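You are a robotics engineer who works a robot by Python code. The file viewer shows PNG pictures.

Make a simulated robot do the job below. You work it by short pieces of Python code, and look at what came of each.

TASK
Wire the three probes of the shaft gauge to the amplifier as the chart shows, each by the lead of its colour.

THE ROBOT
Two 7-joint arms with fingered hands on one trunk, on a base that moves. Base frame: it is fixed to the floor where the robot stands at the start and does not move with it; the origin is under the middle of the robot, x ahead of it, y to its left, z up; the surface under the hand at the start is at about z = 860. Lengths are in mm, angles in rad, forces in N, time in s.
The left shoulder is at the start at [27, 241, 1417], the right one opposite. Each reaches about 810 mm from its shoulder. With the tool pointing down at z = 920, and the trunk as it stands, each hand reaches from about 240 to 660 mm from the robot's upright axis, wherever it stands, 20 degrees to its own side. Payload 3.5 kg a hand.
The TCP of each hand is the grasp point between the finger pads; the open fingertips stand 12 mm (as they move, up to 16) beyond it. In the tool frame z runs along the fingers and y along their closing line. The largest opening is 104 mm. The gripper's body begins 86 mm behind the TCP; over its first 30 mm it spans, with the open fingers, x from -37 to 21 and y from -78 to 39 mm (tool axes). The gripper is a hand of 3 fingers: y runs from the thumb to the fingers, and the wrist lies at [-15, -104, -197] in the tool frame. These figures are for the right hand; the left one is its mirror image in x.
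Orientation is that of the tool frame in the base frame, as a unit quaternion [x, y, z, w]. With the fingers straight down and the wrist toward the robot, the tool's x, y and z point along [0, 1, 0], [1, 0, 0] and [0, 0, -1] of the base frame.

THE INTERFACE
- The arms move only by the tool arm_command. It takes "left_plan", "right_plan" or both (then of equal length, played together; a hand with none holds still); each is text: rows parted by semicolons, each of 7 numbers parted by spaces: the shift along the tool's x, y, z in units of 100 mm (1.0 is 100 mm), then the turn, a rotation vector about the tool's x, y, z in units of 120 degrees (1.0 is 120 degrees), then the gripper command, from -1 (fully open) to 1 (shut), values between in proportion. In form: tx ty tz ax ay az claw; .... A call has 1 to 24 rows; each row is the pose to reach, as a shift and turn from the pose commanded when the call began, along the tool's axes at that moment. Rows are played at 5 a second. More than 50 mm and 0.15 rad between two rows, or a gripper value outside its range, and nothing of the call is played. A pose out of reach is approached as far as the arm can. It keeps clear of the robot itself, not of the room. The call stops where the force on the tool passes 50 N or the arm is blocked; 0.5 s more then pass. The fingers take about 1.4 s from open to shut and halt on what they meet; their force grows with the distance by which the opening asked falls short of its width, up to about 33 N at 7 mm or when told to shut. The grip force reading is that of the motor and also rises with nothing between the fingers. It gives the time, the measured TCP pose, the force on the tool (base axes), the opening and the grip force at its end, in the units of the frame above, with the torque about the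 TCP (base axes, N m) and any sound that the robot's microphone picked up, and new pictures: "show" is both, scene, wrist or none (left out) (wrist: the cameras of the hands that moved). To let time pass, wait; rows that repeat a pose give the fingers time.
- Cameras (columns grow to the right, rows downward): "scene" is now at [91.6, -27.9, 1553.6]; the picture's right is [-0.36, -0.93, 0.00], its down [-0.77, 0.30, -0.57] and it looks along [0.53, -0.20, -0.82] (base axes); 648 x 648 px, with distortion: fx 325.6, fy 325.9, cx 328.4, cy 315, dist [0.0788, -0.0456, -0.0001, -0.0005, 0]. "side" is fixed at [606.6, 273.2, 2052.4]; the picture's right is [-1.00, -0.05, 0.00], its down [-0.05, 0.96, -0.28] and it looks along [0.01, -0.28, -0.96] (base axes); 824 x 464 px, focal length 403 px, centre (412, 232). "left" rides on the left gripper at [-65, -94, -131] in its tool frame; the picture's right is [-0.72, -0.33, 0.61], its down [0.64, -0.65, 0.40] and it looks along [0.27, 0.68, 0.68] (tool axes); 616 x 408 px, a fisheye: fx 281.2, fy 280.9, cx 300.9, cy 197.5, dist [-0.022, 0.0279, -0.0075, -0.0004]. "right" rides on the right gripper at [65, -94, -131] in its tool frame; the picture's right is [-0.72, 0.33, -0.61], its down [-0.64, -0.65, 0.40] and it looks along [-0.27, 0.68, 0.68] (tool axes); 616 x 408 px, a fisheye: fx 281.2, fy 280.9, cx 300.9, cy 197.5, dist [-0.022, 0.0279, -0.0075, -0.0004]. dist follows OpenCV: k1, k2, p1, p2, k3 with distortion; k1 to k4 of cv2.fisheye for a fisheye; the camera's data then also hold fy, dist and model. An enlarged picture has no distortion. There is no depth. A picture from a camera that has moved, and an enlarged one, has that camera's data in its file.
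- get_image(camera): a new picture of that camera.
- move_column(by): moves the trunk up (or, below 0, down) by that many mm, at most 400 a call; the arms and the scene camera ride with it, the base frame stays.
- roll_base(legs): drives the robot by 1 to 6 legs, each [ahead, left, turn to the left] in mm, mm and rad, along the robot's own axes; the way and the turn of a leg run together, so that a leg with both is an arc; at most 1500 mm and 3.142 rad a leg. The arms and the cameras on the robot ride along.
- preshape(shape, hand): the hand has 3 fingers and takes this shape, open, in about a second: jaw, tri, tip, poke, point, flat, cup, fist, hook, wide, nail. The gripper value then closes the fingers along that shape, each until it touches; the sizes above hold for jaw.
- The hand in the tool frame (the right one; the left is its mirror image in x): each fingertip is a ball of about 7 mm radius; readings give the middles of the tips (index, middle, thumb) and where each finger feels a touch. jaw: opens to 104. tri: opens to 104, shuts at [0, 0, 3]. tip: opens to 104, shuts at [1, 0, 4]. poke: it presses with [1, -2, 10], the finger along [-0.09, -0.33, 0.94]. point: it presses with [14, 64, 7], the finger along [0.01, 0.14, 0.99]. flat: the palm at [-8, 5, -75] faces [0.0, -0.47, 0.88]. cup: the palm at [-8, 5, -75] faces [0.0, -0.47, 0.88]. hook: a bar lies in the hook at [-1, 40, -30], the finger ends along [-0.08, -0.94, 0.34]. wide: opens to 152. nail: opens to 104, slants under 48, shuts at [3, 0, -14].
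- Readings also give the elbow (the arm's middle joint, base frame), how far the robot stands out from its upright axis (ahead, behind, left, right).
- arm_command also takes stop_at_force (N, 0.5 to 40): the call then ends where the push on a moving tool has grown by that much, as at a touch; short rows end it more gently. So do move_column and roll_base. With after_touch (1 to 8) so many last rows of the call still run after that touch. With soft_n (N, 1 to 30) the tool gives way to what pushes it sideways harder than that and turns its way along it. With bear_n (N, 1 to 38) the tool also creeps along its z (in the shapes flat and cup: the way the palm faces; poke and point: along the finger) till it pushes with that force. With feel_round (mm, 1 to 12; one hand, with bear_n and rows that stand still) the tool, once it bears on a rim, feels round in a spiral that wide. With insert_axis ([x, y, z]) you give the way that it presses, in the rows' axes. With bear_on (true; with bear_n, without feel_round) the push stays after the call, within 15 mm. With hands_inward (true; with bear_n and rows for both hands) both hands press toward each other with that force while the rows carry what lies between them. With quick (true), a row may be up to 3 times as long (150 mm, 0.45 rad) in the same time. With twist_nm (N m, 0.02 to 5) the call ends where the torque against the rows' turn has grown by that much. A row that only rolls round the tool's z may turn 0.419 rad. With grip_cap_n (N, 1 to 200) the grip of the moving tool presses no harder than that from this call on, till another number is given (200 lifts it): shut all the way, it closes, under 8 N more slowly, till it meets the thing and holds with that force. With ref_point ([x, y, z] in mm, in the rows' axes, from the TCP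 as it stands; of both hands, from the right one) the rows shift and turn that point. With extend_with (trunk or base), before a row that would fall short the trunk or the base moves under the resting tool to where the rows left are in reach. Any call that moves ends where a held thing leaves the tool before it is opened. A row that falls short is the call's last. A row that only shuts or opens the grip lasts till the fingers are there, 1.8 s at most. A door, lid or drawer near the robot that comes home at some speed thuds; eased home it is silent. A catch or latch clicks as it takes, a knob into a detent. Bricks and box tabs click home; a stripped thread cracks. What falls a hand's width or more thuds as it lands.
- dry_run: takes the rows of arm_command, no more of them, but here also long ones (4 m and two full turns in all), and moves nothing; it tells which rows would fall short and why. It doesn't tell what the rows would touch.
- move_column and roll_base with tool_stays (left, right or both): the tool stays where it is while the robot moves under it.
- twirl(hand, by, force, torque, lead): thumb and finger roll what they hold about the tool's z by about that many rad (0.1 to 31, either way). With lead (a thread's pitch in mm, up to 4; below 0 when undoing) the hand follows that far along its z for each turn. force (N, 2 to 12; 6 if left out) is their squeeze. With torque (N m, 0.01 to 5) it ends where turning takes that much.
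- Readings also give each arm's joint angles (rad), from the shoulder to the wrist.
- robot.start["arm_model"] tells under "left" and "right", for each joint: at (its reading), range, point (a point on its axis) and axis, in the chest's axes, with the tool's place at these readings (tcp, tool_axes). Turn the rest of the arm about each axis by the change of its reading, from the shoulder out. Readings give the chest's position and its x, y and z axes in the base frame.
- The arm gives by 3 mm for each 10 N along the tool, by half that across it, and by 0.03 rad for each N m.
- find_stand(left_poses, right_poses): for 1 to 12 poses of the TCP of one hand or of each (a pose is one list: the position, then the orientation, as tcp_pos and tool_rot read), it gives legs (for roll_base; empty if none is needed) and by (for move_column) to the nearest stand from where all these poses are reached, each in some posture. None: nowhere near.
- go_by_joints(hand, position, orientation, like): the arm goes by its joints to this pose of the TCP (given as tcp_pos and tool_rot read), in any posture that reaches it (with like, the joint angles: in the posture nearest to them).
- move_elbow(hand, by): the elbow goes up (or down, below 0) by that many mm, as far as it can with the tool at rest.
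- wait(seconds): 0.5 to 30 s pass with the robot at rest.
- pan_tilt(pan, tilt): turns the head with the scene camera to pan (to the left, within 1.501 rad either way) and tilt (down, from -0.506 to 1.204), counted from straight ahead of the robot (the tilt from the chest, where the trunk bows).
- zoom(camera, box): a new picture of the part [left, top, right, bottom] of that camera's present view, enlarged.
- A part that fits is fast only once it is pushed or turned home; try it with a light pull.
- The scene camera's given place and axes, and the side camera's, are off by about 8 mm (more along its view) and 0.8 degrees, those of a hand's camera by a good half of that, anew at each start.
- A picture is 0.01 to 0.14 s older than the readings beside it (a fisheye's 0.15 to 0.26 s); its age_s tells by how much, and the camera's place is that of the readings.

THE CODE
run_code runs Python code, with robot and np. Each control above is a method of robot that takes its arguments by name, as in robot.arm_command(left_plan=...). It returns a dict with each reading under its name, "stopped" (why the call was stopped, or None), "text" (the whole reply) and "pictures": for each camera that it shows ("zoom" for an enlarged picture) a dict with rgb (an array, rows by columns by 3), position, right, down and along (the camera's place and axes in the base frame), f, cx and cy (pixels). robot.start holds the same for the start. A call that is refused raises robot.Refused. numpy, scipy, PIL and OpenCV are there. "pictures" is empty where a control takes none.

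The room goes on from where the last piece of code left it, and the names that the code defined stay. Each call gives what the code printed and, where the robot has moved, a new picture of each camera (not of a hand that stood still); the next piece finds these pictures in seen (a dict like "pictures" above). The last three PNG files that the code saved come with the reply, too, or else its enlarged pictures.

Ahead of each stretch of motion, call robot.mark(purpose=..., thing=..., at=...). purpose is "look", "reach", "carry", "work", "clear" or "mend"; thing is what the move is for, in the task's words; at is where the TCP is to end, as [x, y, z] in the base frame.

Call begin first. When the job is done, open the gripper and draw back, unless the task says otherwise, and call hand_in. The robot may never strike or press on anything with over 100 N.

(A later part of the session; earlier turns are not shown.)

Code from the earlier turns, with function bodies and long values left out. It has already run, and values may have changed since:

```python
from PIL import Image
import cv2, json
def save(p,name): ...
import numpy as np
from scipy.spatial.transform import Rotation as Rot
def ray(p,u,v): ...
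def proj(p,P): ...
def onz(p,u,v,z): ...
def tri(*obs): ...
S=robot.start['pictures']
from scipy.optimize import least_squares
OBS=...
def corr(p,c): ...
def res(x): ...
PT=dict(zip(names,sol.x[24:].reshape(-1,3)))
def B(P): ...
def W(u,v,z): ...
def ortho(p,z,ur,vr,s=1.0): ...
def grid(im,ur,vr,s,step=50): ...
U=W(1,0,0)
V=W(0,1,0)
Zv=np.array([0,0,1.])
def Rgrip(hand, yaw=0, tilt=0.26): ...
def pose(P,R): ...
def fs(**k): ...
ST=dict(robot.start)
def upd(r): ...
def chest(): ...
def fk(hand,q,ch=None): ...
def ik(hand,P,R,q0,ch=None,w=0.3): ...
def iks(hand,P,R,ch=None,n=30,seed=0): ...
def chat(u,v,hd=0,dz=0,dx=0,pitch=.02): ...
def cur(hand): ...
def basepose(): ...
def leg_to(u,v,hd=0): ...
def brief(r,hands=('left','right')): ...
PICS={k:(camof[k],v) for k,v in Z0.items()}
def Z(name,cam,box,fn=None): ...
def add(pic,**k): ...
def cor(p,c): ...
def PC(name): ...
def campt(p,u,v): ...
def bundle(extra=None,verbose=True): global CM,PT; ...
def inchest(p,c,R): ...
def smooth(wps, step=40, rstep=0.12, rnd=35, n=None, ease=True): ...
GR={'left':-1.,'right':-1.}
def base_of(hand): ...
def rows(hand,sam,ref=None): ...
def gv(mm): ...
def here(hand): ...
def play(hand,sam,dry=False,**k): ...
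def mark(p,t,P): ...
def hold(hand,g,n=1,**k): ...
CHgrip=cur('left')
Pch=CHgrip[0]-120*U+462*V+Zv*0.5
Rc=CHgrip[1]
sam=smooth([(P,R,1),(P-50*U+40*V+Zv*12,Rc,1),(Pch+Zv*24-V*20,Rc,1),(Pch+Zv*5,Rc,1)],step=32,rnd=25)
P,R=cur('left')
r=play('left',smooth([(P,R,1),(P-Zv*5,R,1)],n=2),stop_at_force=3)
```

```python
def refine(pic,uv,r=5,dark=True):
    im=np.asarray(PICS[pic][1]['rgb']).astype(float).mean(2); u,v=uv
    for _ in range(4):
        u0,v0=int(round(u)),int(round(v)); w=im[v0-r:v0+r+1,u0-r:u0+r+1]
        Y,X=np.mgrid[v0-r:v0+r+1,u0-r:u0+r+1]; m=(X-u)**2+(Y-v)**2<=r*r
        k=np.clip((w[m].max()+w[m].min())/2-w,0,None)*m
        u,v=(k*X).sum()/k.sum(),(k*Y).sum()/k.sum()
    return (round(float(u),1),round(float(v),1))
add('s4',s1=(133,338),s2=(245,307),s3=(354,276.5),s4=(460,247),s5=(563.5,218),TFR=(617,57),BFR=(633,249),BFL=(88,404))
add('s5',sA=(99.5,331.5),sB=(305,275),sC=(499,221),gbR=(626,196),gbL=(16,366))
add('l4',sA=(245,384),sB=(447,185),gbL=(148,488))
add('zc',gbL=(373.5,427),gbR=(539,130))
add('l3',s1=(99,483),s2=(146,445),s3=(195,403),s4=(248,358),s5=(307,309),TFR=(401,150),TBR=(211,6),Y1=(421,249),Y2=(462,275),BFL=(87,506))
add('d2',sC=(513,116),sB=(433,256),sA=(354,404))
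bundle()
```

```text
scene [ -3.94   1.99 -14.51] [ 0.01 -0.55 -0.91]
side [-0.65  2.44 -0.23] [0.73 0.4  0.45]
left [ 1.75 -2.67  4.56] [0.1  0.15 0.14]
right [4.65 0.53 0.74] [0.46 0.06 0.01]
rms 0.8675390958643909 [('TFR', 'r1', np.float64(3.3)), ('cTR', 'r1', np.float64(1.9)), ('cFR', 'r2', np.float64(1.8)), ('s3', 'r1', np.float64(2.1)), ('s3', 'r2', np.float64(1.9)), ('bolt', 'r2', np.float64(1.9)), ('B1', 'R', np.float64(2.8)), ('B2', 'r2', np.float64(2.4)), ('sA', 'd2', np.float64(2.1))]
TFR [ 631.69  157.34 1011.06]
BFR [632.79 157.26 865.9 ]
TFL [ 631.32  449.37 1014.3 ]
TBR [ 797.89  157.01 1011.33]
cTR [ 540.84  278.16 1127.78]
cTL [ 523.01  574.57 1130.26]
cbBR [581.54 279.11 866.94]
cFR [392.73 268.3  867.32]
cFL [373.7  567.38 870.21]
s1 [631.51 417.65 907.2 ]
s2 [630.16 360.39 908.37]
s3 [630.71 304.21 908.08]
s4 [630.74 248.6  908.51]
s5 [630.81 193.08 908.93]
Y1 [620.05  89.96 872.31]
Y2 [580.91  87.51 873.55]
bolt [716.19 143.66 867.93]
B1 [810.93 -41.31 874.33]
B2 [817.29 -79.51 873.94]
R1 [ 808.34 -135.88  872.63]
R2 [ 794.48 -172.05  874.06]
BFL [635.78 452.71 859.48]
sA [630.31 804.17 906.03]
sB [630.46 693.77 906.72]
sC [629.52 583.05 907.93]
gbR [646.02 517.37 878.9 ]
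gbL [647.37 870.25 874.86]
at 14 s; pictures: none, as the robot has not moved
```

```python
def camview(hand,P,R):
    s=1 if hand=='right' else -1
    p=dict(S[hand]); m=np.array([s,1,1])
    p['position']=P+R@(np.array([65,-94,-131])*m)
    if hand=='right': ax=[[-.72,.33,-.61],[-.64,-.65,.40],[-.27,.68,.68]]
    else: ax=[[-.72,-.33,.61],[.64,-.65,.40],[.27,.68,.68]]
    for k,a in zip(('right','down','along'),ax): p[k]=R@np.array(a)
    return p
Rdef=np.c_[V,U,-Zv]
def Rz(a): return Rot.from_rotvec([0,0,a]).as_matrix()
qL=np.array(ST['left_joint angles'])
for yaw in(-.6,-.9,-1.2):
  for Pk in(W(347,612,1247),W(380,600,1230)):
    R=Rz(yaw)@Rdef; q,e=ik('left',Pk,R,qL)
    print(yaw,B(Pk),q,round(e,1),B(fk('left',q)[2][3]).round(),proj(camview('left',Pk,R),[W(140,322,1050),W(140,322,900),W(0,322,1000)]).round().tolist())
T=dict(R1=(W(804,-135,877),-.25),B1=(W(806,-41,877),.12),R2=(W(790,-171,877),-.28),ch4=(W(610,248,912),0),Y2=(W(581,83,877),1.57))
for (ub,vb,hd,dz) in[(100,0,.7,-130),(100,0,.5,-150),(80,30,.7,-150),(120,0,.6,-100)]:
    print('stand',ub,vb,hd,dz)
    for n,(P,yw) in T.items():
        o=iks('right',P,Rgrip('right',yw),chat(ub,vb,hd,dz),n=12)
        print('  ',n,[(round(m,2),q.round(2).tolist(),B(p[3]).round().tolist()) for m,q,p in o[:2]])
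```

```text
-0.6 [ 347.  612. 1247.] [ 0.22  1.21  0.1   2.36  1.41 -1.4   0.18] 0.0 [  75.  842. 1320.] [[597.0, 111.0], [580.0, 167.0], [667.0, 149.0]]
-0.6 [ 380.  600. 1230.] [ 0.9   1.41 -0.79  2.27  1.41 -1.09  0.25] 0.0 [  93.  853. 1387.] [[622.0, 113.0], [598.0, 172.0], [687.0, 154.0]]
-0.9 [ 347.  612. 1247.] [ 0.95  1.53 -0.81  2.24  1.77 -1.05 -0.23] 0.0 [  64.  860. 1413.] [[534.0, 79.0], [534.0, 137.0], [607.0, 91.0]]
-0.9 [ 380.  600. 1230.] [ 0.89  1.37 -0.76  2.14  1.65 -1.11 -0.2 ] 0.0 [ 102.  850. 1380.] [[556.0, 73.0], [552.0, 135.0], [627.0, 88.0]]
-1.2 [ 347.  612. 1247.] [ 0.9   1.44 -0.73  2.11  1.93 -1.2  -0.59] 0.0 [  86.  855. 1394.] [[471.0, 69.0], [485.0, 124.0], [539.0, 61.0]]
-1.2 [ 380.  600. 1230.] [ 0.88  1.27 -0.7   2.01  1.81 -1.27 -0.57] 0.0 [ 122.  842. 1363.] [[490.0, 57.0], [500.0, 117.0], [556.0, 52.0]]
stand 100 0 0.7 -130
   R1 [(0.97, [0.22, 0.84, 0.11, 1.15, 1.26, -1.03, -1.22], [473.0, -296.0, 1097.0]), (0.92, [0.5, 1.22, -0.83, 1.15, 1.94, -0.59, -1.24], [510.0, -330.0, 1187.0])]
   B1 [(0.82, [1.07, 1.02, -1.51, 0.86, -0.76, 0.75, 1.41], [553.0, -248.0, 1196.0]), (0.82, [0.61, 0.77, -0.25, 0.86, 1.41, -1.14, -1.58], [519.0, -230.0, 1118.0])]
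   R2 [(1.09, [0.87, 1.38, -1.48, 1.22, -0.71, 0.42, 1.64], [513.0, -346.0, 1232.0]), (1.05, [0.05, 1.1, -0.12, 1.22, -1.52, 0.78, 1.95], [472.0, -350.0, 1147.0])]
   ch4 [(0.99, [1.0, 0.59, -1.28, 1.48, 0.84, -0.83, 0.0], [542.0, -132.0, 1146.0]), (0.56, [0.53, 0.16, -0.34, 1.48, 0.45, -1.24, -0.61], [430.0, -87.0, 1039.0])]
   Y2 [(0.71, [1.17, 0.78, -1.61, 1.21, -1.03, 1.29, 0.83], [562.0, -175.0, 1189.0]), (0.25, [0.67, 0.58, -0.6, 1.21, 1.44, -1.75, -2.21], [508.0, -168.0, 1092.0])]
stand 100 0 0.5 -150
   R1 [(0.92, [0.76, 0.85, -0.67, 0.95, 1.52, -0.89, -1.21], [481.0, -311.0, 1124.0]), (0.92, [0.64, 0.68, -0.21, 0.96, 1.17, -1.09, -1.26], [470.0, -283.0, 1090.0])]
   B1 [(0.36, [1.33, 0.22, 2.13, 0.4, -1.19, -1.19, -2.2], [524.0, -146.0, 1177.0]), (0.36, [1.02, 0.44, -0.27, 0.4, 1.15, -1.2, -1.78], [514.0, -187.0, 1141.0])]
   R2 [(1.03, [0.7, 0.99, -0.77, 1.06, 1.65, -0.81, -1.19], [469.0, -348.0, 1139.0]), (0.92, [0.52, 0.76, -0.15, 1.06, 1.21, -1.09, -1.23], [452.0, -314.0, 1085.0])]
   ch4 [(0.68, [1.05, 0.28, -1.22, 1.25, 0.92, -0.88, -0.25], [495.0, -124.0, 1123.0]), (0.36, [0.7, -0.05, -0.44, 1.25, 0.44, -1.22, -0.71], [410.0, -75.0, 1049.0])]
   Y2 [(0.58, [1.27, 0.44, -1.67, 0.92, -0.99, 1.43, 0.75], [524.0, -158.0, 1173.0]), (0.11, [0.86, 0.24, -0.56, 0.92, 1.2, -1.89, -2.34], [474.0, -136.0, 1086.0])]
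stand 80 30 0.7 -150
   R1 [(1.0, [0.38, 1.15, -0.45, 1.03, 1.8, -0.81, -1.32], [484.0, -298.0, 1150.0]), (0.94, [0.29, 0.91, 0.08, 1.03, 1.36, -1.07, -1.32], [468.0, -271.0, 1098.0])]
   B1 [(0.7, [1.06, 1.02, -1.41, 0.73, -0.79, 0.89, 1.35], [534.0, -218.0, 1178.0]), (0.69, [0.69, 0.81, -0.25, 0.73, 1.43, -1.21, -1.67], [511.0, -200.0, 1117.0])]
   R2 [(1.06, [0.83, 1.39, -1.37, 1.1, -0.67, 0.56, 1.56], [492.0, -318.0, 1213.0]), (0.93, [0.13, 0.93, 0.22, 1.1, 1.38, -1.08, -1.32], [450.0, -295.0, 1096.0])]
   ch4 [(0.96, [1.0, 0.69, -1.23, 1.56, 0.91, -0.85, -0.07], [529.0, -131.0, 1136.0]), (0.53, [0.5, 0.13, -0.18, 1.56, 0.44, -1.36, -0.74], [403.0, -58.0, 1014.0])]
   Y2 [(0.65, [1.2, 0.86, -1.6, 1.23, -1.01, 1.35, 0.8], [545.0, -168.0, 1182.0]), (0.2, [0.67, 0.66, -0.57, 1.23, 1.49, -1.8, -2.24], [496.0, -159.0, 1084.0])]
stand 120 0 0.6 -100
   R1 [(1.04, [0.61, 1.06, -0.9, 1.07, 1.82, -0.61, -1.24], [510.0, -329.0, 1187.0]), (1.0, [0.35, 0.72, -0.02, 1.08, 1.19, -1.0, -1.28], [474.0, -290.0, 1112.0])]
   B1 [(0.7, [0.7, 0.62, -0.32, 0.73, 1.34, -1.1, -1.66], [521.0, -220.0, 1139.0]), (0.7, [0.75, 0.7, -0.6, 0.73, 1.58, -1.01, -1.65], [528.0, -232.0, 1153.0])]
   R2 [(1.0, [0.22, 0.76, 0.08, 1.16, 1.22, -1.01, -1.27], [454.0, -316.0, 1109.0]), (0.97, [0.49, 1.15, -0.85, 1.16, 1.89, -0.56, -1.26], [496.0, -357.0, 1197.0])]
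   ch4 [(0.82, [0.98, 0.42, -1.31, 1.35, 0.8, -0.78, -0.05], [530.0, -128.0, 1157.0]), (0.45, [0.54, 0.04, -0.42, 1.35, 0.41, -1.14, -0.66], [421.0, -88.0, 1067.0])]
   Y2 [(0.72, [1.14, 0.59, -1.64, 1.07, -1.04, 1.28, 0.78], [557.0, -166.0, 1199.0]), (0.21, [0.67, 0.36, -0.52, 1.07, 1.22, -1.8, -2.31], [489.0, -150.0, 1102.0])]
at 14 s; pictures: none, as the robot has not moved
```

```python
CHpark=cur('left'); P,R=CHpark
Pk=W(347,612,1247); Rk=Rz(-1.0)@Rdef
mark('clear','wiring chart',Pk)
r=hold('left',gv(50))
P,R=cur('left'); g=gv(50)
sam=smooth([(P,R,g),(P-R[:,2]*80,R,g),(Pk,Rk,g)],step=36,rnd=25)
r=play('left',sam,dry=True)
if 'every row is in reach' in r['text']:
    r=play('left',sam)
    Z('l5','left',[400,0,616,260],'a.png')
```

```text
t 16.0 stopped None
left uvz [ 399.31  884.32 1104.8 ] F [0.76 0.02 0.2 ] T [0.   0.02 0.  ] open 47.9 gf 0.0 q [0.911, 1.213, -0.89, 1.141, 1.368, -1.389, -0.087] elb [ 141.  834. 1352.]
 tips [[-5.8, 31.8, 3.4], [12.2, 32.3, 3.7], [0.6, -33.1, 3.1]] []
every row is in reach
left fingertips at the last pose, as now bent (base frame): [[573.0, 376.0, 1244.0], [590.0, 378.0, 1244.0], [571.0, 441.0, 1245.0]]
t 19.2 stopped None
left uvz [ 345.37  615.51 1247.9 ] F [-0.37 -0.39  0.  ] T [ 0.05  0.04 -0.03] open 47.7 gf 0.1 q [0.897, 1.518, -0.756, 2.196, 1.843, -1.079, -0.379] elb [  67.  860. 1409.]
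 err [-1.63  3.51  0.9 ] rot 0.005
  > left joints allow a turn about the tool's z of: [3.142, -0.873]
at 19 s; pictures: scene, left, side, a.png
```

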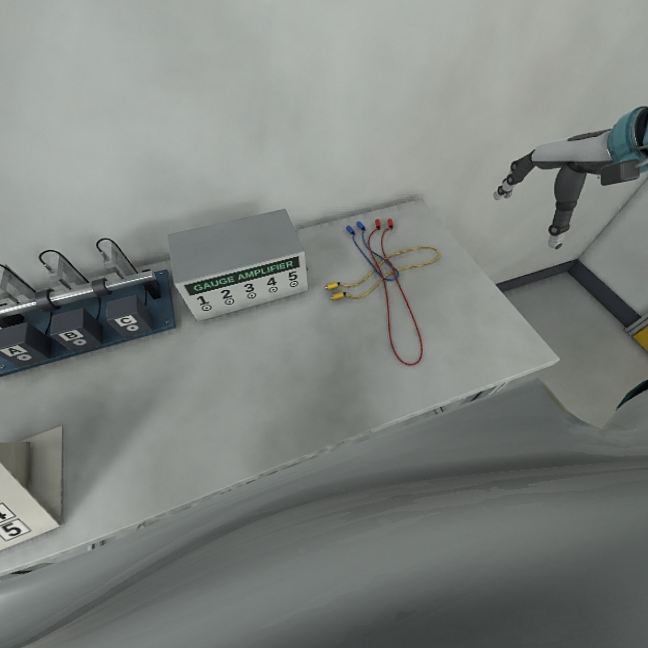

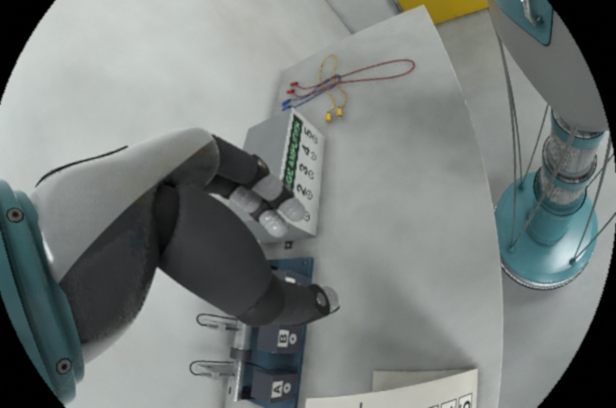

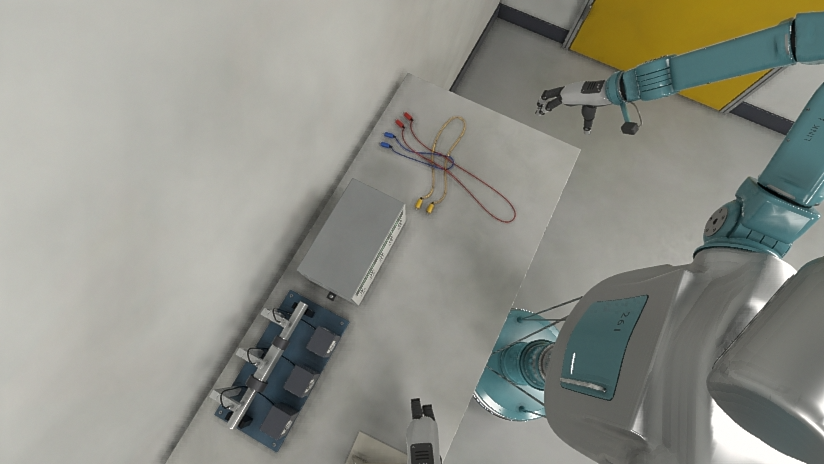

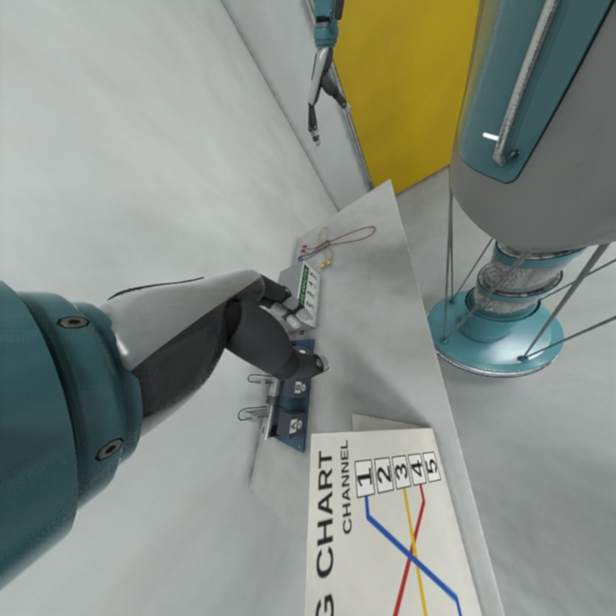

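```python
Z('d3','side',[465,280,625,440],'a.png')
Z('l6','left',[480,60,616,300],'b.png')
p=PC('l5')
def onv(p,uv,v):
    o,d=ray(p,*uv); o=B(o); d=B(d); return o+d*(v-o[1])/d[1]
for uv in[(449,175),(460,208),(490,238),(540,252),(600,243)]:
    print(uv,[onv(p,uv,v).round() for v in(322,400,450)])
```

```text
(449, 175) [array([ 156.,  322., 1156.]), array([ 176.,  400., 1207.]), array([ 189.,  450., 1241.])]
(460, 208) [array([ 137.,  322., 1079.]), array([ 162.,  400., 1149.]), array([ 178.,  450., 1193.])]
(490, 238) [array([ 80., 322., 960.]), array([ 118.,  400., 1058.]), array([ 142.,  450., 1121.])]
(540, 252) [array([-16., 322., 851.]), array([ 45., 400., 974.]), array([  83.,  450., 1053.])]
(600, 243) [array([-97., 322., 829.]), array([-17., 400., 957.]), array([  34.,  450., 1040.])]
at 19 s; pictures: a.png, b.png
```

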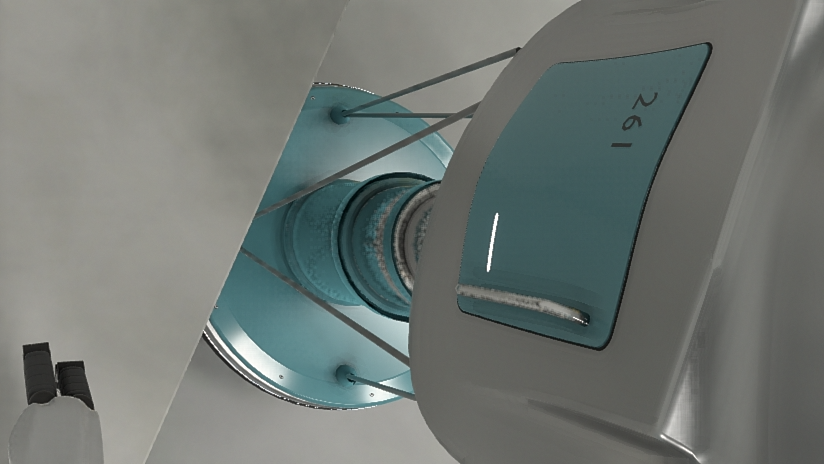

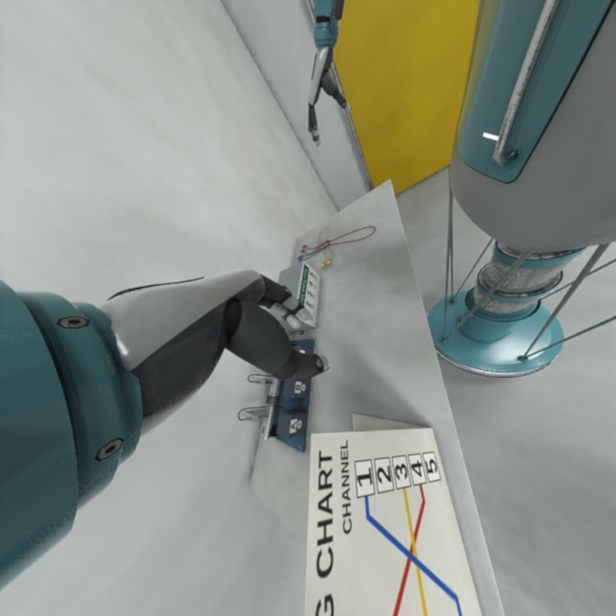

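```python
def line2(pa,a0,a1,pb,b0,b1):
    oa,da0=ray(pa,*a0); _,da1=ray(pa,*a1); ob,db0=ray(pb,*b0); _,db1=ray(pb,*b1)
    n=np.cross(db0,db1); return [oa+d*((ob-oa)@n)/(d@n) for d in(da0,da1)]
for nm,a0,a1,b0,b1 in[('FL',(243,248),(410,362),(445,342),(525,255)),('FR',(258,215),(478,107),(445,342),(451,190)),('R',(342,115),(520,50),(452,299),(451,190))]:
    A_,B_=[B(x)-[0,322,0] for x in line2(PC('d3'),a0,a1,PC('l5'),b0,b1)]
    print(nm,A_.round(),B_.round(),[ (A_+(B_-A_)*(z-A_[2])/(B_[2]-A_[2])).round() for z in(865,1000)])
print(B(tri((PC('d3'),344,373),(PC('l5'),523,358))[0])-[0,322,0])
# chest silhouettes: tangent lines from both cameras, in the robot's frame
for nm,pic,uvs in[('side','d3',[(580,0),(520,50),(478,107),(440,180),(410,290),(412,390),(445,462)]),('left','l5',[(449,175),(460,208),(490,238),(540,252),(600,243)])]:
    for uv in uvs:
        print(nm,uv,[(B(onz(PC(pic),*uv,z))-[0,322,0])[:2].round().tolist() for z in(1100,1050,1000,950)])
```

```text
FL [149.  77. 382.] [ 108.  137. 1043.] [array([119., 121., 865.]), array([ 110.,  133., 1000.])]
FR [148.  28. 377.] [ 132.  -76. 1044.] [array([136., -48., 865.]), array([ 133.,  -69., 1000.])]
R [  65. -182.  213.] [ 116. -139. 1041.] [array([ 105., -148.,  865.]), array([ 114., -141., 1000.])]
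[-58.54 158.08 319.18]
side (580, 0) [[105.0, -181.0], [88.0, -201.0], [71.0, -220.0], [53.0, -239.0]]
side (520, 50) [[135.0, -120.0], [119.0, -136.0], [103.0, -152.0], [88.0, -168.0]]
side (478, 107) [[148.0, -61.0], [134.0, -74.0], [119.0, -87.0], [104.0, -100.0]]
side (440, 180) [[155.0, 6.0], [140.0, -4.0], [125.0, -13.0], [111.0, -23.0]]
side (410, 290) [[145.0, 92.0], [130.0, 88.0], [115.0, 83.0], [100.0, 78.0]]
side (412, 390) [[117.0, 157.0], [101.0, 156.0], [84.0, 154.0], [68.0, 153.0]]
side (445, 462) [[78.0, 191.0], [59.0, 192.0], [40.0, 192.0], [22.0, 192.0]]
left (449, 175) [[134.0, -84.0], [115.0, -159.0], [96.0, -235.0], [76.0, -310.0]]
left (460, 208) [[145.0, 24.0], [127.0, -32.0], [110.0, -88.0], [92.0, -144.0]]
left (490, 238) [[134.0, 112.0], [115.0, 72.0], [96.0, 32.0], [76.0, -8.0]]
left (540, 252) [[106.0, 157.0], [82.0, 126.0], [57.0, 94.0], [33.0, 63.0]]
left (600, 243) [[71.0, 165.0], [40.0, 134.0], [9.0, 104.0], [-22.0, 74.0]]
at 19 s; pictures: none, as the robot has not moved
```

```python
T.update(ch3=(W(610,304,912),0),ch1=(W(610,417,912),0),C=(W(610,583,912),0),Bb=(W(610,694,912),0),A=(W(610,804,912),0))
for (ub,vb,hd,dz,ns) in[(40,0,.85,-200,'R1 B1 R2 ch4 ch3 Y2'),(40,70,.85,-200,'R1 B1 R2 ch4 ch3 Y2'),(40,350,.85,-200,'ch4 ch3 ch1 C Bb Y2'),(40,550,.85,-200,'C Bb A')]:
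    print('stand',ub,vb,hd,dz)
    for n in ns.split():
        P,yw=T[n]; o=iks('right',P,Rgrip('right',yw),chat(ub,vb,hd,dz),n=14)
        o=[x for x in o if x[1][4]>0 and x[1][5]<0] or o
        print('  ',n,[(round(m,2),q.round(2).tolist(),B(p[3]).round().tolist()) for m,q,p in o[:2]])
mark('reach','red lead',T['R1'][0])
r=brief(robot.move_column(by=-200)); print(r['chest position'],r['chest axes'],r['stands out'])
```

```text
stand 40 0 0.85 -200
   R1 [(0.97, [0.12, 1.12, 0.15, 1.03, 1.54, -1.03, -1.24], [471.0, -288.0, 1092.0])]
   B1 [(0.68, [0.69, 0.96, -0.19, 0.72, 1.48, -1.26, -1.62], [509.0, -201.0, 1096.0])]
   R2 [(0.94, [-0.09, 1.09, 0.39, 1.11, 1.52, -1.07, -1.24], [451.0, -310.0, 1085.0])]
   ch4 [(0.95, [1.04, 0.85, -1.13, 1.57, 1.03, -0.92, -0.11], [523.0, -132.0, 1113.0]), (0.56, [0.59, 0.28, -0.09, 1.57, 0.52, -1.44, -0.67], [418.0, -56.0, 987.0])]
   ch3 [(1.05, [1.08, 0.65, -1.09, 1.35, 0.99, -0.95, -0.17], [512.0, -73.0, 1104.0]), (0.64, [0.73, 0.24, -0.22, 1.35, 0.5, -1.34, -0.62], [428.0, -20.0, 1012.0])]
   Y2 [(0.18, [0.71, 0.83, -0.53, 1.24, 1.63, -1.83, -2.18], [501.0, -163.0, 1067.0]), (0.17, [0.7, 0.82, -0.51, 1.24, 1.62, -1.84, -2.18], [499.0, -162.0, 1065.0])]
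stand 40 70 0.85 -200
   R1 [(0.85, [-0.02, 1.19, 0.23, 0.89, 1.75, -1.06, -1.46], [466.0, -238.0, 1110.0])]
   B1 [(0.6, [0.6, 1.06, -0.13, 0.63, 1.58, -1.32, -1.77], [505.0, -160.0, 1106.0])]
   R2 [(0.87, [-0.18, 1.12, 0.52, 0.93, 1.63, -1.14, -1.47], [448.0, -252.0, 1097.0])]
   ch4 [(0.74, [0.95, 1.08, -1.1, 1.77, 1.07, -0.86, -0.1], [522.0, -130.0, 1129.0]), (0.48, [0.42, 0.35, 0.06, 1.77, 0.6, -1.53, -0.72], [409.0, -35.0, 968.0])]
   ch3 [(0.9, [1.03, 0.9, -1.13, 1.61, 1.03, -0.91, -0.1], [524.0, -76.0, 1116.0]), (0.58, [0.56, 0.36, -0.13, 1.61, 0.59, -1.43, -0.62], [428.0, -8.0, 988.0])]
   Y2 [(0.23, [0.53, 1.04, -0.48, 1.38, 1.76, -1.77, -2.24], [496.0, -159.0, 1085.0]), (0.19, [0.49, 1.0, -0.39, 1.38, 1.71, -1.82, -2.23], [492.0, -155.0, 1075.0])]
stand 40 350 0.85 -200
   ch4 [(0.39, [-0.25, 0.56, 0.85, 2.01, 1.17, -1.62, -1.08], [341.0, 59.0, 976.0])]
   ch3 [(0.47, [-0.18, 0.6, 0.66, 2.04, 1.1, -1.54, -0.94], [361.0, 71.0, 978.0])]
   ch1 [(0.48, [0.13, 0.55, 0.29, 1.98, 0.86, -1.53, -0.75], [399.0, 144.0, 968.0])]
   C [(0.9, [1.03, 0.9, -1.13, 1.61, 1.03, -0.9, -0.1], [524.0, 203.0, 1117.0]), (0.57, [0.56, 0.35, -0.11, 1.61, 0.58, -1.44, -0.63], [426.0, 273.0, 987.0])]
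   Bb [(0.89, [1.1, 0.49, -1.03, 1.16, 0.96, -0.96, -0.25], [495.0, 321.0, 1100.0]), (0.54, [0.84, 0.14, -0.22, 1.16, 0.43, -1.27, -0.65], [422.0, 367.0, 1032.0])]
   Y2 [(0.0, [2.59, 1.21, 2.45, 1.29, 2.86, -1.32, 2.89], [499.0, 71.0, 1279.0]), (0.0, [-0.63, 1.12, 0.68, 1.29, 1.66, -2.01, -2.84], [415.0, -11.0, 1111.0])]
stand 40 550 0.85 -200
   C [(0.5, [-0.55, 2.06, -0.17, 2.01, 0.34, -0.06, 1.01], [505.0, 308.0, 1317.0]), (0.49, [0.03, 0.59, 0.39, 2.01, 0.94, -1.52, -0.79], [390.0, 316.0, 972.0])]
   Bb [(0.66, [0.92, 1.19, -1.12, 1.85, 1.1, -0.8, -0.11], [517.0, 318.0, 1143.0]), (0.46, [0.34, 0.41, 0.12, 1.85, 0.67, -1.54, -0.73], [407.0, 415.0, 965.0])]
   A [(0.97, [1.05, 0.83, -1.13, 1.54, 1.02, -0.92, -0.11], [522.0, 425.0, 1112.0]), (0.6, [0.61, 0.33, -0.16, 1.54, 0.56, -1.4, -0.62], [429.0, 488.0, 994.0])]
t 22.2 stopped None
left uvz [ 347.13  612.92 1049.  ] F [-0.24  1.21  0.7 ] T [-0.01 -0.   -0.02] open 47.7 gf 0.1 q [0.709, 1.71, -0.546, 2.314, 1.941, -0.922, -0.422] elb [  66.  861. 1254.]
right uvz [ 357.07 -119.63 1035.  ] F [0.14 0.18 0.1 ] T [-0.02 -0.03 -0.01] open 103.9 gf 0.0 q [0.227, 2.424, -0.707, 2.307, 1.285, -0.101, 0.901] elb [  56. -134. 1432.]
[173.2, 271.7, 1218.5] [[0.8988, -0.4226, -0.1165], [0.4256, 0.9049, 0.0002], [0.1054, -0.0498, 0.9932]] [435.0, 240.0, 610.0, 529.0]
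at 22 s; pictures: scene, right, left, side
```

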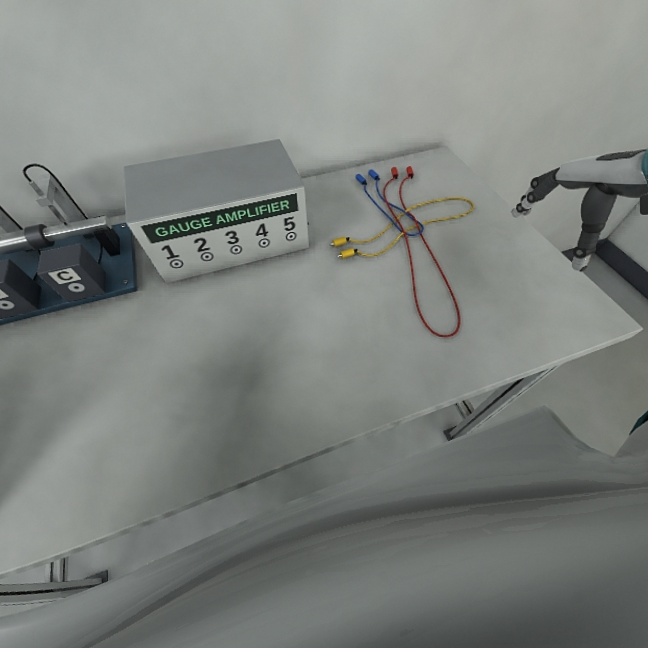

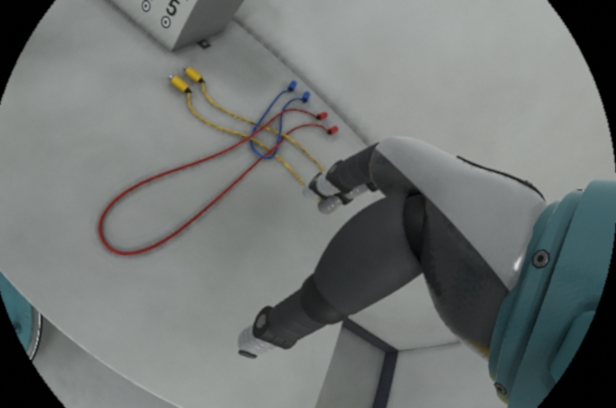

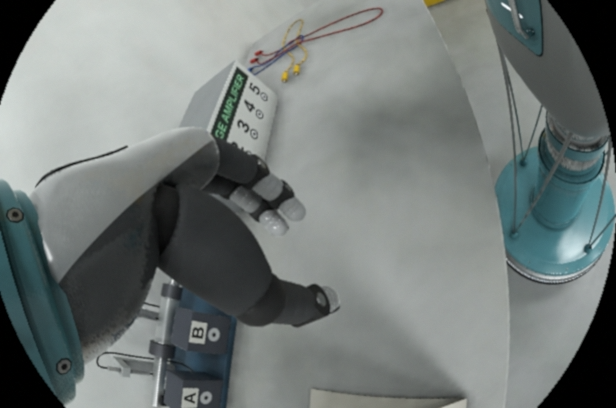

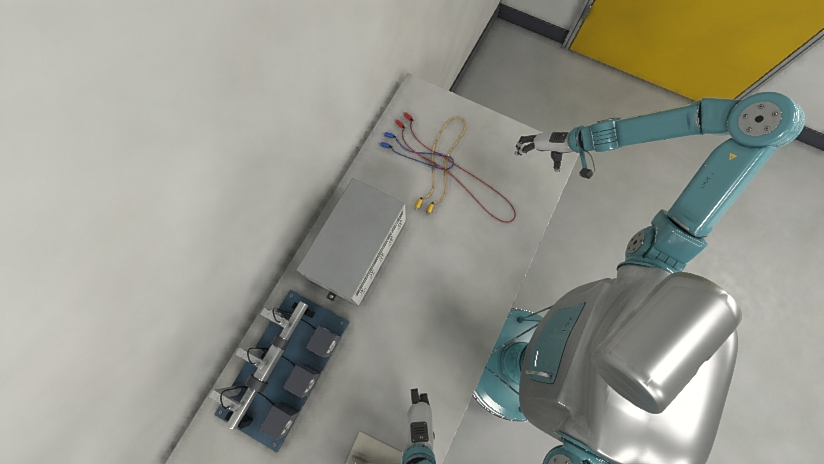

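```python
def chat2(u,v,hd): return chat(u,v,hd,-198.5,34.5,.117)
print(chat2(*basepose())[0],chest()[0])
for k in seen: PICS['p4'+k]=(k,seen[k])
mark('reach','red lead',T['R1'][0])
r=brief(robot.roll_base(legs=[leg_to(30,20,.8)])); print(basepose())
r=upd(robot.pan_tilt(pan=-0.75,tilt=0.62))
```

```text
[ 174.62  274.72 1218.5 ] [ 173.2  271.7 1218.5]
t 24.8 stopped None
left uvz [  61.54  471.76 1048.9 ] F [-0.01 -0.45 -0.2 ] T [-0.03  0.01 -0.01] open 47.7 gf 0.1 q [0.709, 1.709, -0.546, 2.314, 1.939, -0.922, -0.422] elb [-308.  445. 1250.]
right uvz [ 592.33  -35.59 1035.7 ] F [ 0.08 -0.4  -0.3 ] T [ 0.    0.01 -0.02] open 103.9 gf 0.0 q [0.223, 2.426, -0.705, 2.307, 1.286, -0.099, 0.901] elb [ 390. -257. 1435.]
(np.float64(26.90767643636082), np.float64(11.156923805248141), np.float64(0.7917044872159481))
at 26 s; pictures: scene, right, left, side
```

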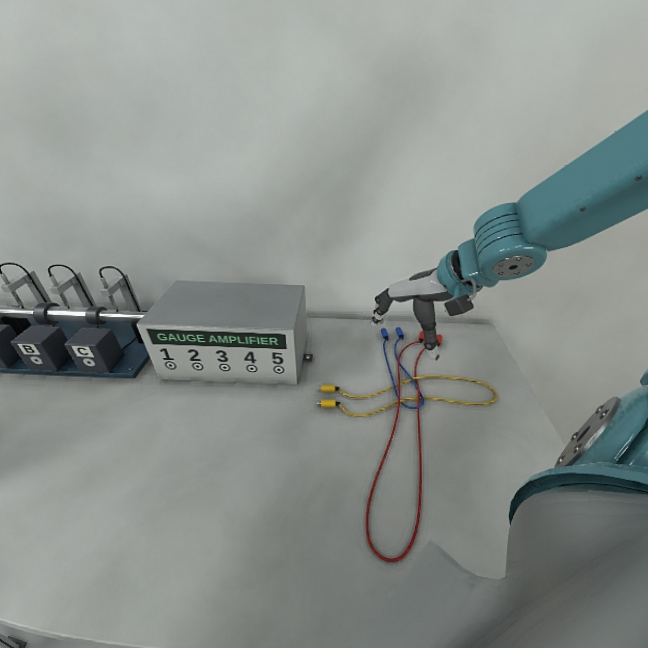

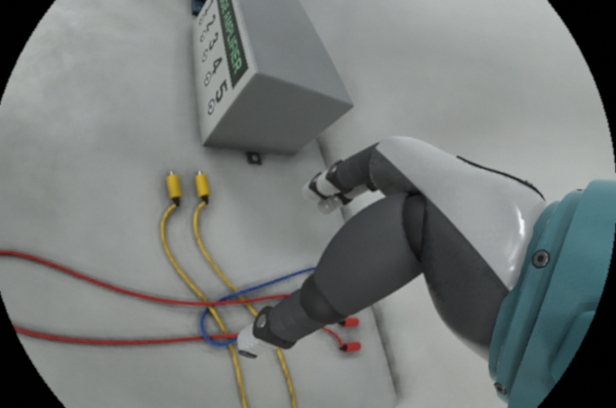

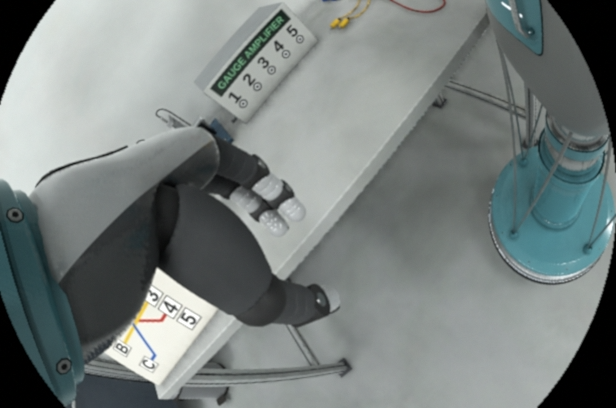

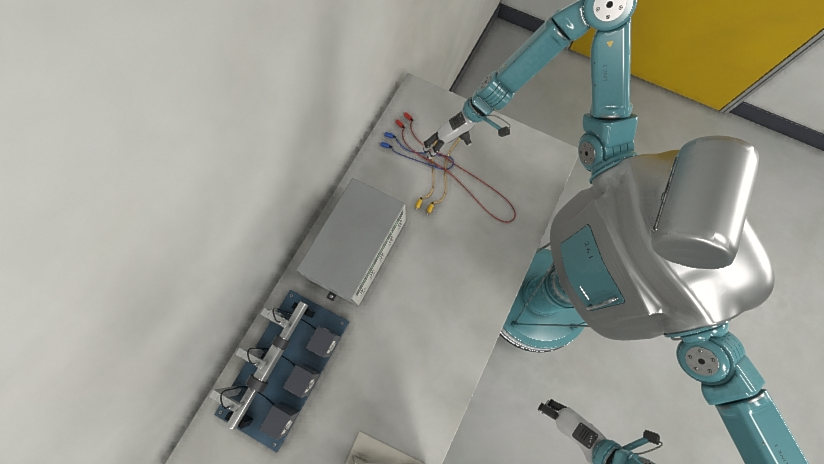

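```python
for k in seen: PICS['p5'+k]=(k,seen[k])
Z('r3','right',[150,150,230,230],'a.png');Z('s6','scene',[150,300,350,430],'b.png');Z('r4','right',[310,295,380,365],'c.png')
```

```text
at 26 s; pictures: a.png, b.png, c.png
```

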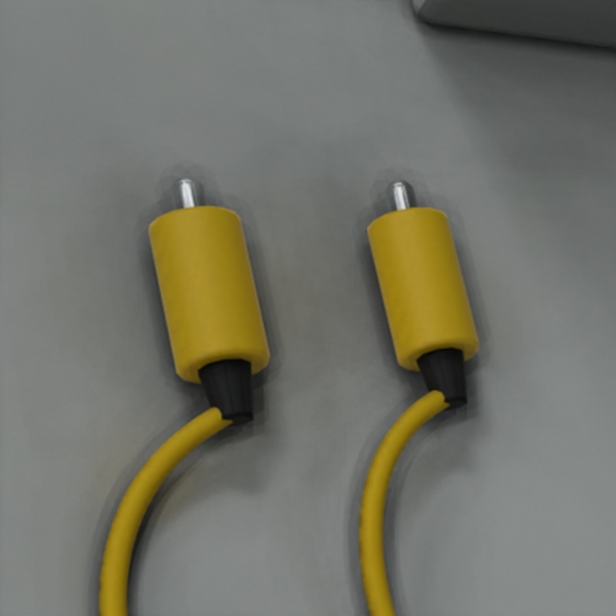

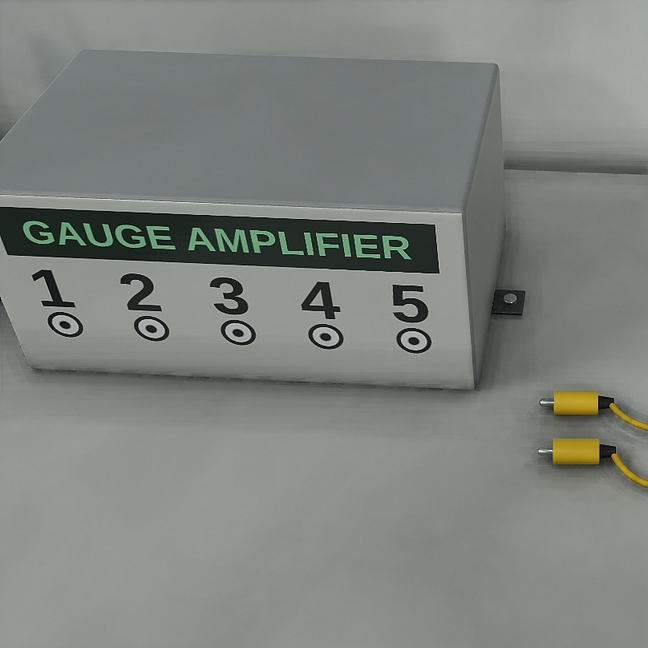

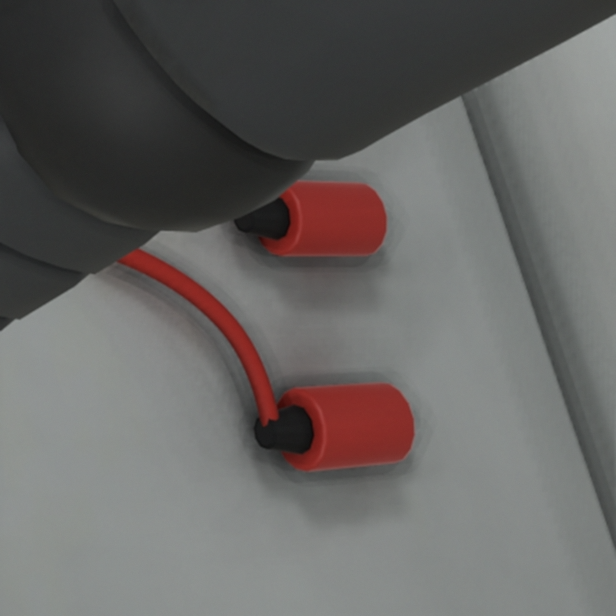

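```python
Z('r5','right',[175,0,300,175],'a.png');Z('l7','left',[215,0,375,125],'b.png');Z('s7','scene',[350,315,460,425],'c.png')
```

```text
at 26 s; pictures: a.png, b.png, c.png
```

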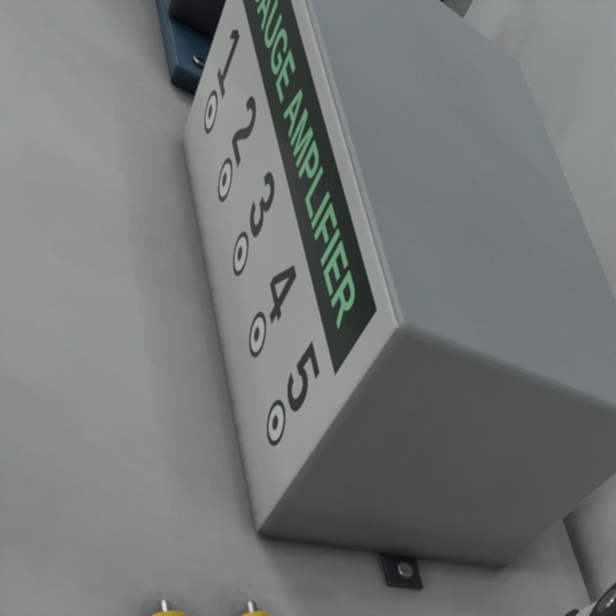

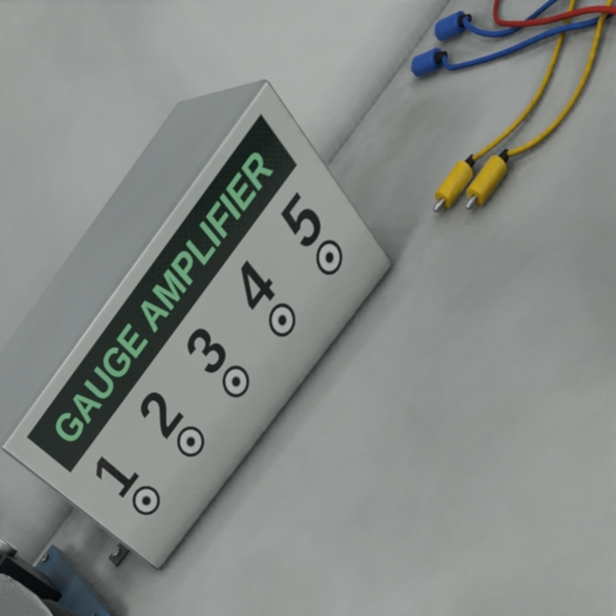

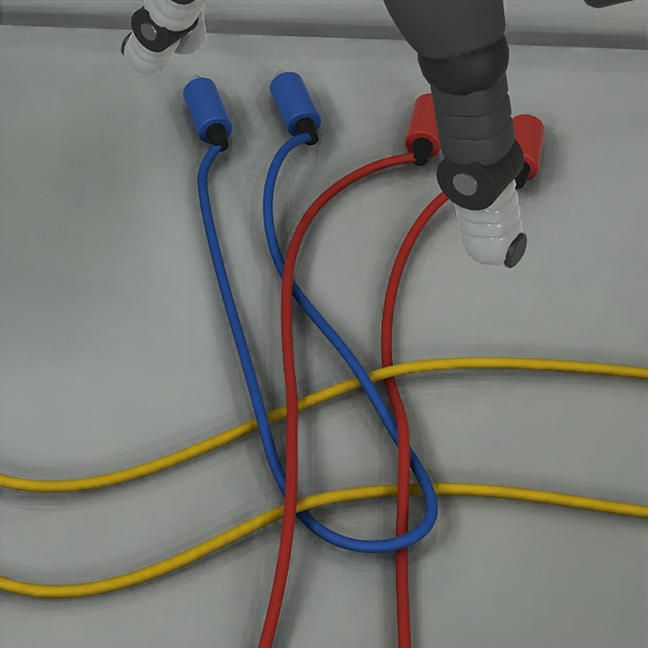

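```python
add('s6',s1=(65.5,324.5),s2=(151.5,328.5),s3=(238,333),s4=(326,336.5),s5=(414,341),Y1=(576,403),Y2=(576,451.5),bolt=(510.5,298),TFR=(463,211),TBR=(499,64))
add('r5',s1=(211,111.5),s2=(225,180),s3=(241,253),s4=(257.5,334.5),s5=(276,423),bolt=(405,570),TFR=(400,326))
add('l7',s1=(146,500),s2=(190.5,441),s3=(235.5,382),s4=(282,320),s5=(329,257),Y1=(455,183),Y2=(487,180),TFR=(266,80),TFL=(3,447),B1=(427,63),B2=(451,26))
add('r3',Y2=(209,294),Y1=(424,288))
add('r4',R1=(323,219),R2=(347,427))
add('s7',B1=(208,110),B2=(295,103))
for n in('s1','s2','s3','s4','s5','TFR'):
    OBS[n].pop('r1',None)
for n in('sA','sB','sC'): OBS[n].pop('d2',None)
OBS.pop('BFL')
bundle()
def cmask(p,col):
    im=np.asarray(p['rgb']).astype(np.uint8); h=cv2.cvtColor(im,cv2.COLOR_RGB2HSV).astype(int)
    H,Sa,Va=h[...,0],h[...,1],h[...,2]
    m={'red':((H<9)|(H>170))&(Sa>95),'yellow':(H>17)&(H<32)&(Sa>120),'blue':(H>102)&(H<122)&(Sa>105)}[col]
    return (m&(Va>35)).astype(np.uint8)
PL=dict(r=8.,L=28.,c=1.2)
def plugpts(c,a,r=None,L=None):
    r=r or PL['r'];L=L or PL['L'];k=PL['c']
    e1=np.cross(a,Zv if abs(a[2])<.9 else U); e1/=np.linalg.norm(e1); e2=np.cross(a,e1); t=np.linspace(0,2*np.pi,48,endpoint=False)
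    ring=np.outer(np.cos(t),e1)+np.outer(np.sin(t),e2)
    return np.vstack([c+a*s+ring*rr for s,rr in[(L/2,r-k),(L/2-.3*k,r-.3*k),(L/2-k,r),(-L/2+k,r),(-L/2+.3*k,r-.3*k),(-L/2,r-k)]])
def hulld(p,pts,uv):
    h=cv2.convexHull(proj(p,pts).astype(np.float32),returnPoints=False)[:,0]; h=proj(p,pts)[h]
    e=np.roll(h,-1,0)-h; n=np.c_[e[:,1],-e[:,0]]; n/=np.linalg.norm(n,axis=1,keepdims=True)+1e-9
    if np.mean(((h.mean(0)-h)*n).sum(1))>0: n=-n
    return (uv@n.T-(h*n).sum(1)).max(1),h
def edgepts(p,col,c,a,tol=3.5,bg=70):
    m=cmask(p,col); cs,_=cv2.findContours(m,cv2.RETR_LIST,cv2.CHAIN_APPROX_NONE); uv=np.vstack([x[:,0] for x in cs]).astype(float)
    sc=p['f']/((c-p['position'])@p['along']) if 'model' not in p else p['f']/np.linalg.norm(c-p['position'])
    d,h=hulld(p,plugpts(c,a),uv); uv=uv[np.abs(d)<tol*sc]
    # keep edges that border on a plain grey ground, not on the boot or a dark finger
    im=np.asarray(p['rgb']).astype(float); o=uv-h.mean(0); o/=np.linalg.norm(o,axis=1,keepdims=True)
    q=np.clip((uv+o*max(3,.7*sc)).round().astype(int),0,[im.shape[1]-1,im.shape[0]-1])
    ok=(im[q[:,1],q[:,0]].min(1)>bg)&(m[q[:,1],q[:,0]]==0)
    return uv[ok]+o[ok]*.5,sc
def avec(yaw,pit=0): return np.cos(pit)*(np.cos(yaw)*U+np.sin(yaw)*V)+np.sin(pit)*Zv
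def fitplug(pics,col,c,yaw,pit=0,z=None,freepit=False,dims=False,tol=(4,2,1.2),bg=45,show=None):
    x=np.r_[c,yaw,pit,PL['r'],PL['L']]; x0=x.copy()
    for tl in tol:
        E=[edgepts(p,col,x[:3],avec(x[3],x[4]),tl,bg) for p in pics]
        def f(y):
            pts=plugpts(y[:3],avec(y[3],y[4]),y[5],y[6]); r=[]
            for p,(uv,sc) in zip(pics,E): r+=list(hulld(p,pts,uv)[0]/sc/.3*np.sqrt(100/max(len(uv),100)))
            r+=[(y[2]-(z if z else x0[2]))*(30 if z else .2),(y[4]-x0[4])*(3 if freepit else 1000),(y[5]-x0[5])*(.1 if dims else 100),(y[6]-x0[6])*(.1 if dims else 100),*(.1*(y[:2]-x0[:2]))]
            return np.array(r)
        s=least_squares(f,x,loss='soft_l1',f_scale=.7,x_scale=[1,1,1,.05,.05,1,1],diff_step=None); x=s.x
    if show:
        ims=[]
        for p,(uv,sc) in zip(pics,E):
            im=np.asarray(p['rgb']).astype(np.uint8).copy(); a=avec(x[3],x[4]); h=hulld(p,plugpts(x[:3],a,x[5],x[6]),uv)[1]
            for q in uv.astype(int): im[q[1],q[0]]=(255,255,255)
            cv2.polylines(im,[h.round().astype(np.int32)],True,(0,255,0),1)
            cv2.circle(im,tuple(proj(p,x[:3]+a*(x[6]/2+PL.get('pin',9))).round().astype(int)),3,(255,0,255),1)
            cx,cy=h.mean(0); w=max(int(32*sc),40); M=np.array([[220/w,0,220-cx*220/w],[0,220/w,220-cy*220/w]]); ims.append(cv2.warpAffine(im,M,(440,440)))
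        Image.fromarray(np.hstack(ims)).save(show)
    print(col,'uvz',B(x[:3]),'yaw',round(x[3],3),'pit',round(x[4],3),'r,L',x[5:],'n',[len(e[0]) for e in E],'rms',round(float(np.sqrt(np.mean(s.fun**2))*.3),2))
    return x
for n in('Y1','Y2'):
    for pc in(['r3'],['s6'],['l7']): fitplug([PC(k) for k in pc],'yellow',PT[n],1.6,z=PT[n][2],dims=True)
x=fitplug([PC(k) for k in('r3','s6','l7')],'yellow',PT['Y2'],1.6,dims=True,show='a.png')
```

```text
scene [ -3.27   4.07 -13.04] [ 0.01 -0.65 -1.02]
side [ 0.2   2.35 -3.16] [0.6  0.34 0.34]
left [ 2.38 -2.32  6.6 ] [-0.13  0.16  0.03]
right [ 0.72 -2.52 -0.47] [ 0.18  0.27 -0.24]
rms 0.76269029210914 [('cTR', 'r1', np.float64(2.5)), ('cFR', 'r2', np.float64(2.1)), ('Y1', 'r1', np.float64(2.1)), ('bolt', 'r2', np.float64(1.9)), ('B1', 'R', np.float64(2.7)), ('B2', 'r2', np.float64(2.5)), ('R1', 'r2', np.float64(2.2))]
TFR [ 631.21  158.56 1009.42]
BFR [632.26 158.34 862.86]
TFL [ 631.12  452.98 1008.58]
TBR [ 797.74  158.61 1008.41]
cTR [ 539.89  279.14 1125.5 ]
cTL [ 522.18  577.69 1124.03]
cbBR [581.09 280.57 862.67]
cFR [391.65 269.1  864.03]
cFL [372.31 569.41 864.96]
s1 [629.79 417.94 905.94]
s2 [629.09 361.35 906.49]
s3 [629.6  305.49 906.53]
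s4 [630.04 249.72 906.16]
s5 [630.48 194.09 906.1 ]
Y1 [619.51  91.2  869.74]
Y2 [580.57  88.67 870.43]
bolt [715.35 144.43 866.  ]
B1 [812.09 -40.25 869.96]
B2 [818.31 -78.41 870.13]
R1 [ 809.74 -134.75  868.41]
R2 [ 795.97 -171.37  869.9 ]
sA [629.88 805.5  902.16]
sB [629.8  694.93 903.27]
gbR [645.92 519.86 874.58]
gbL [645.63 872.39 872.68]
yellow uvz [619.33  91.36 869.74] yaw 1.631 pit 0.0 r,L [ 7.3  28.52] n [363] rms 0.04
yellow uvz [619.38  92.19 869.74] yaw 1.635 pit -0.0 r,L [ 7.34 28.57] n [116] rms 0.16
yellow uvz [619.39  90.79 869.74] yaw 1.612 pit 0.0 r,L [ 7.33 28.67] n [66] rms 0.23
yellow uvz [580.7   88.54 870.43] yaw 1.63 pit 0.0 r,L [ 7.29 28.51] n [397] rms 0.03
yellow uvz [580.42  89.78 870.43] yaw 1.614 pit -0.0 r,L [ 7.33 28.34] n [119] rms 0.18
yellow uvz [579.93  88.93 870.43] yaw 1.596 pit 0.0 r,L [ 7.4  28.48] n [68] rms 0.28
yellow uvz [580.88  88.81 869.93] yaw 1.625 pit -0.0 r,L [ 7.31 29.01] n [397, 114, 65] rms 0.21
at 26 s; pictures: a.png
```

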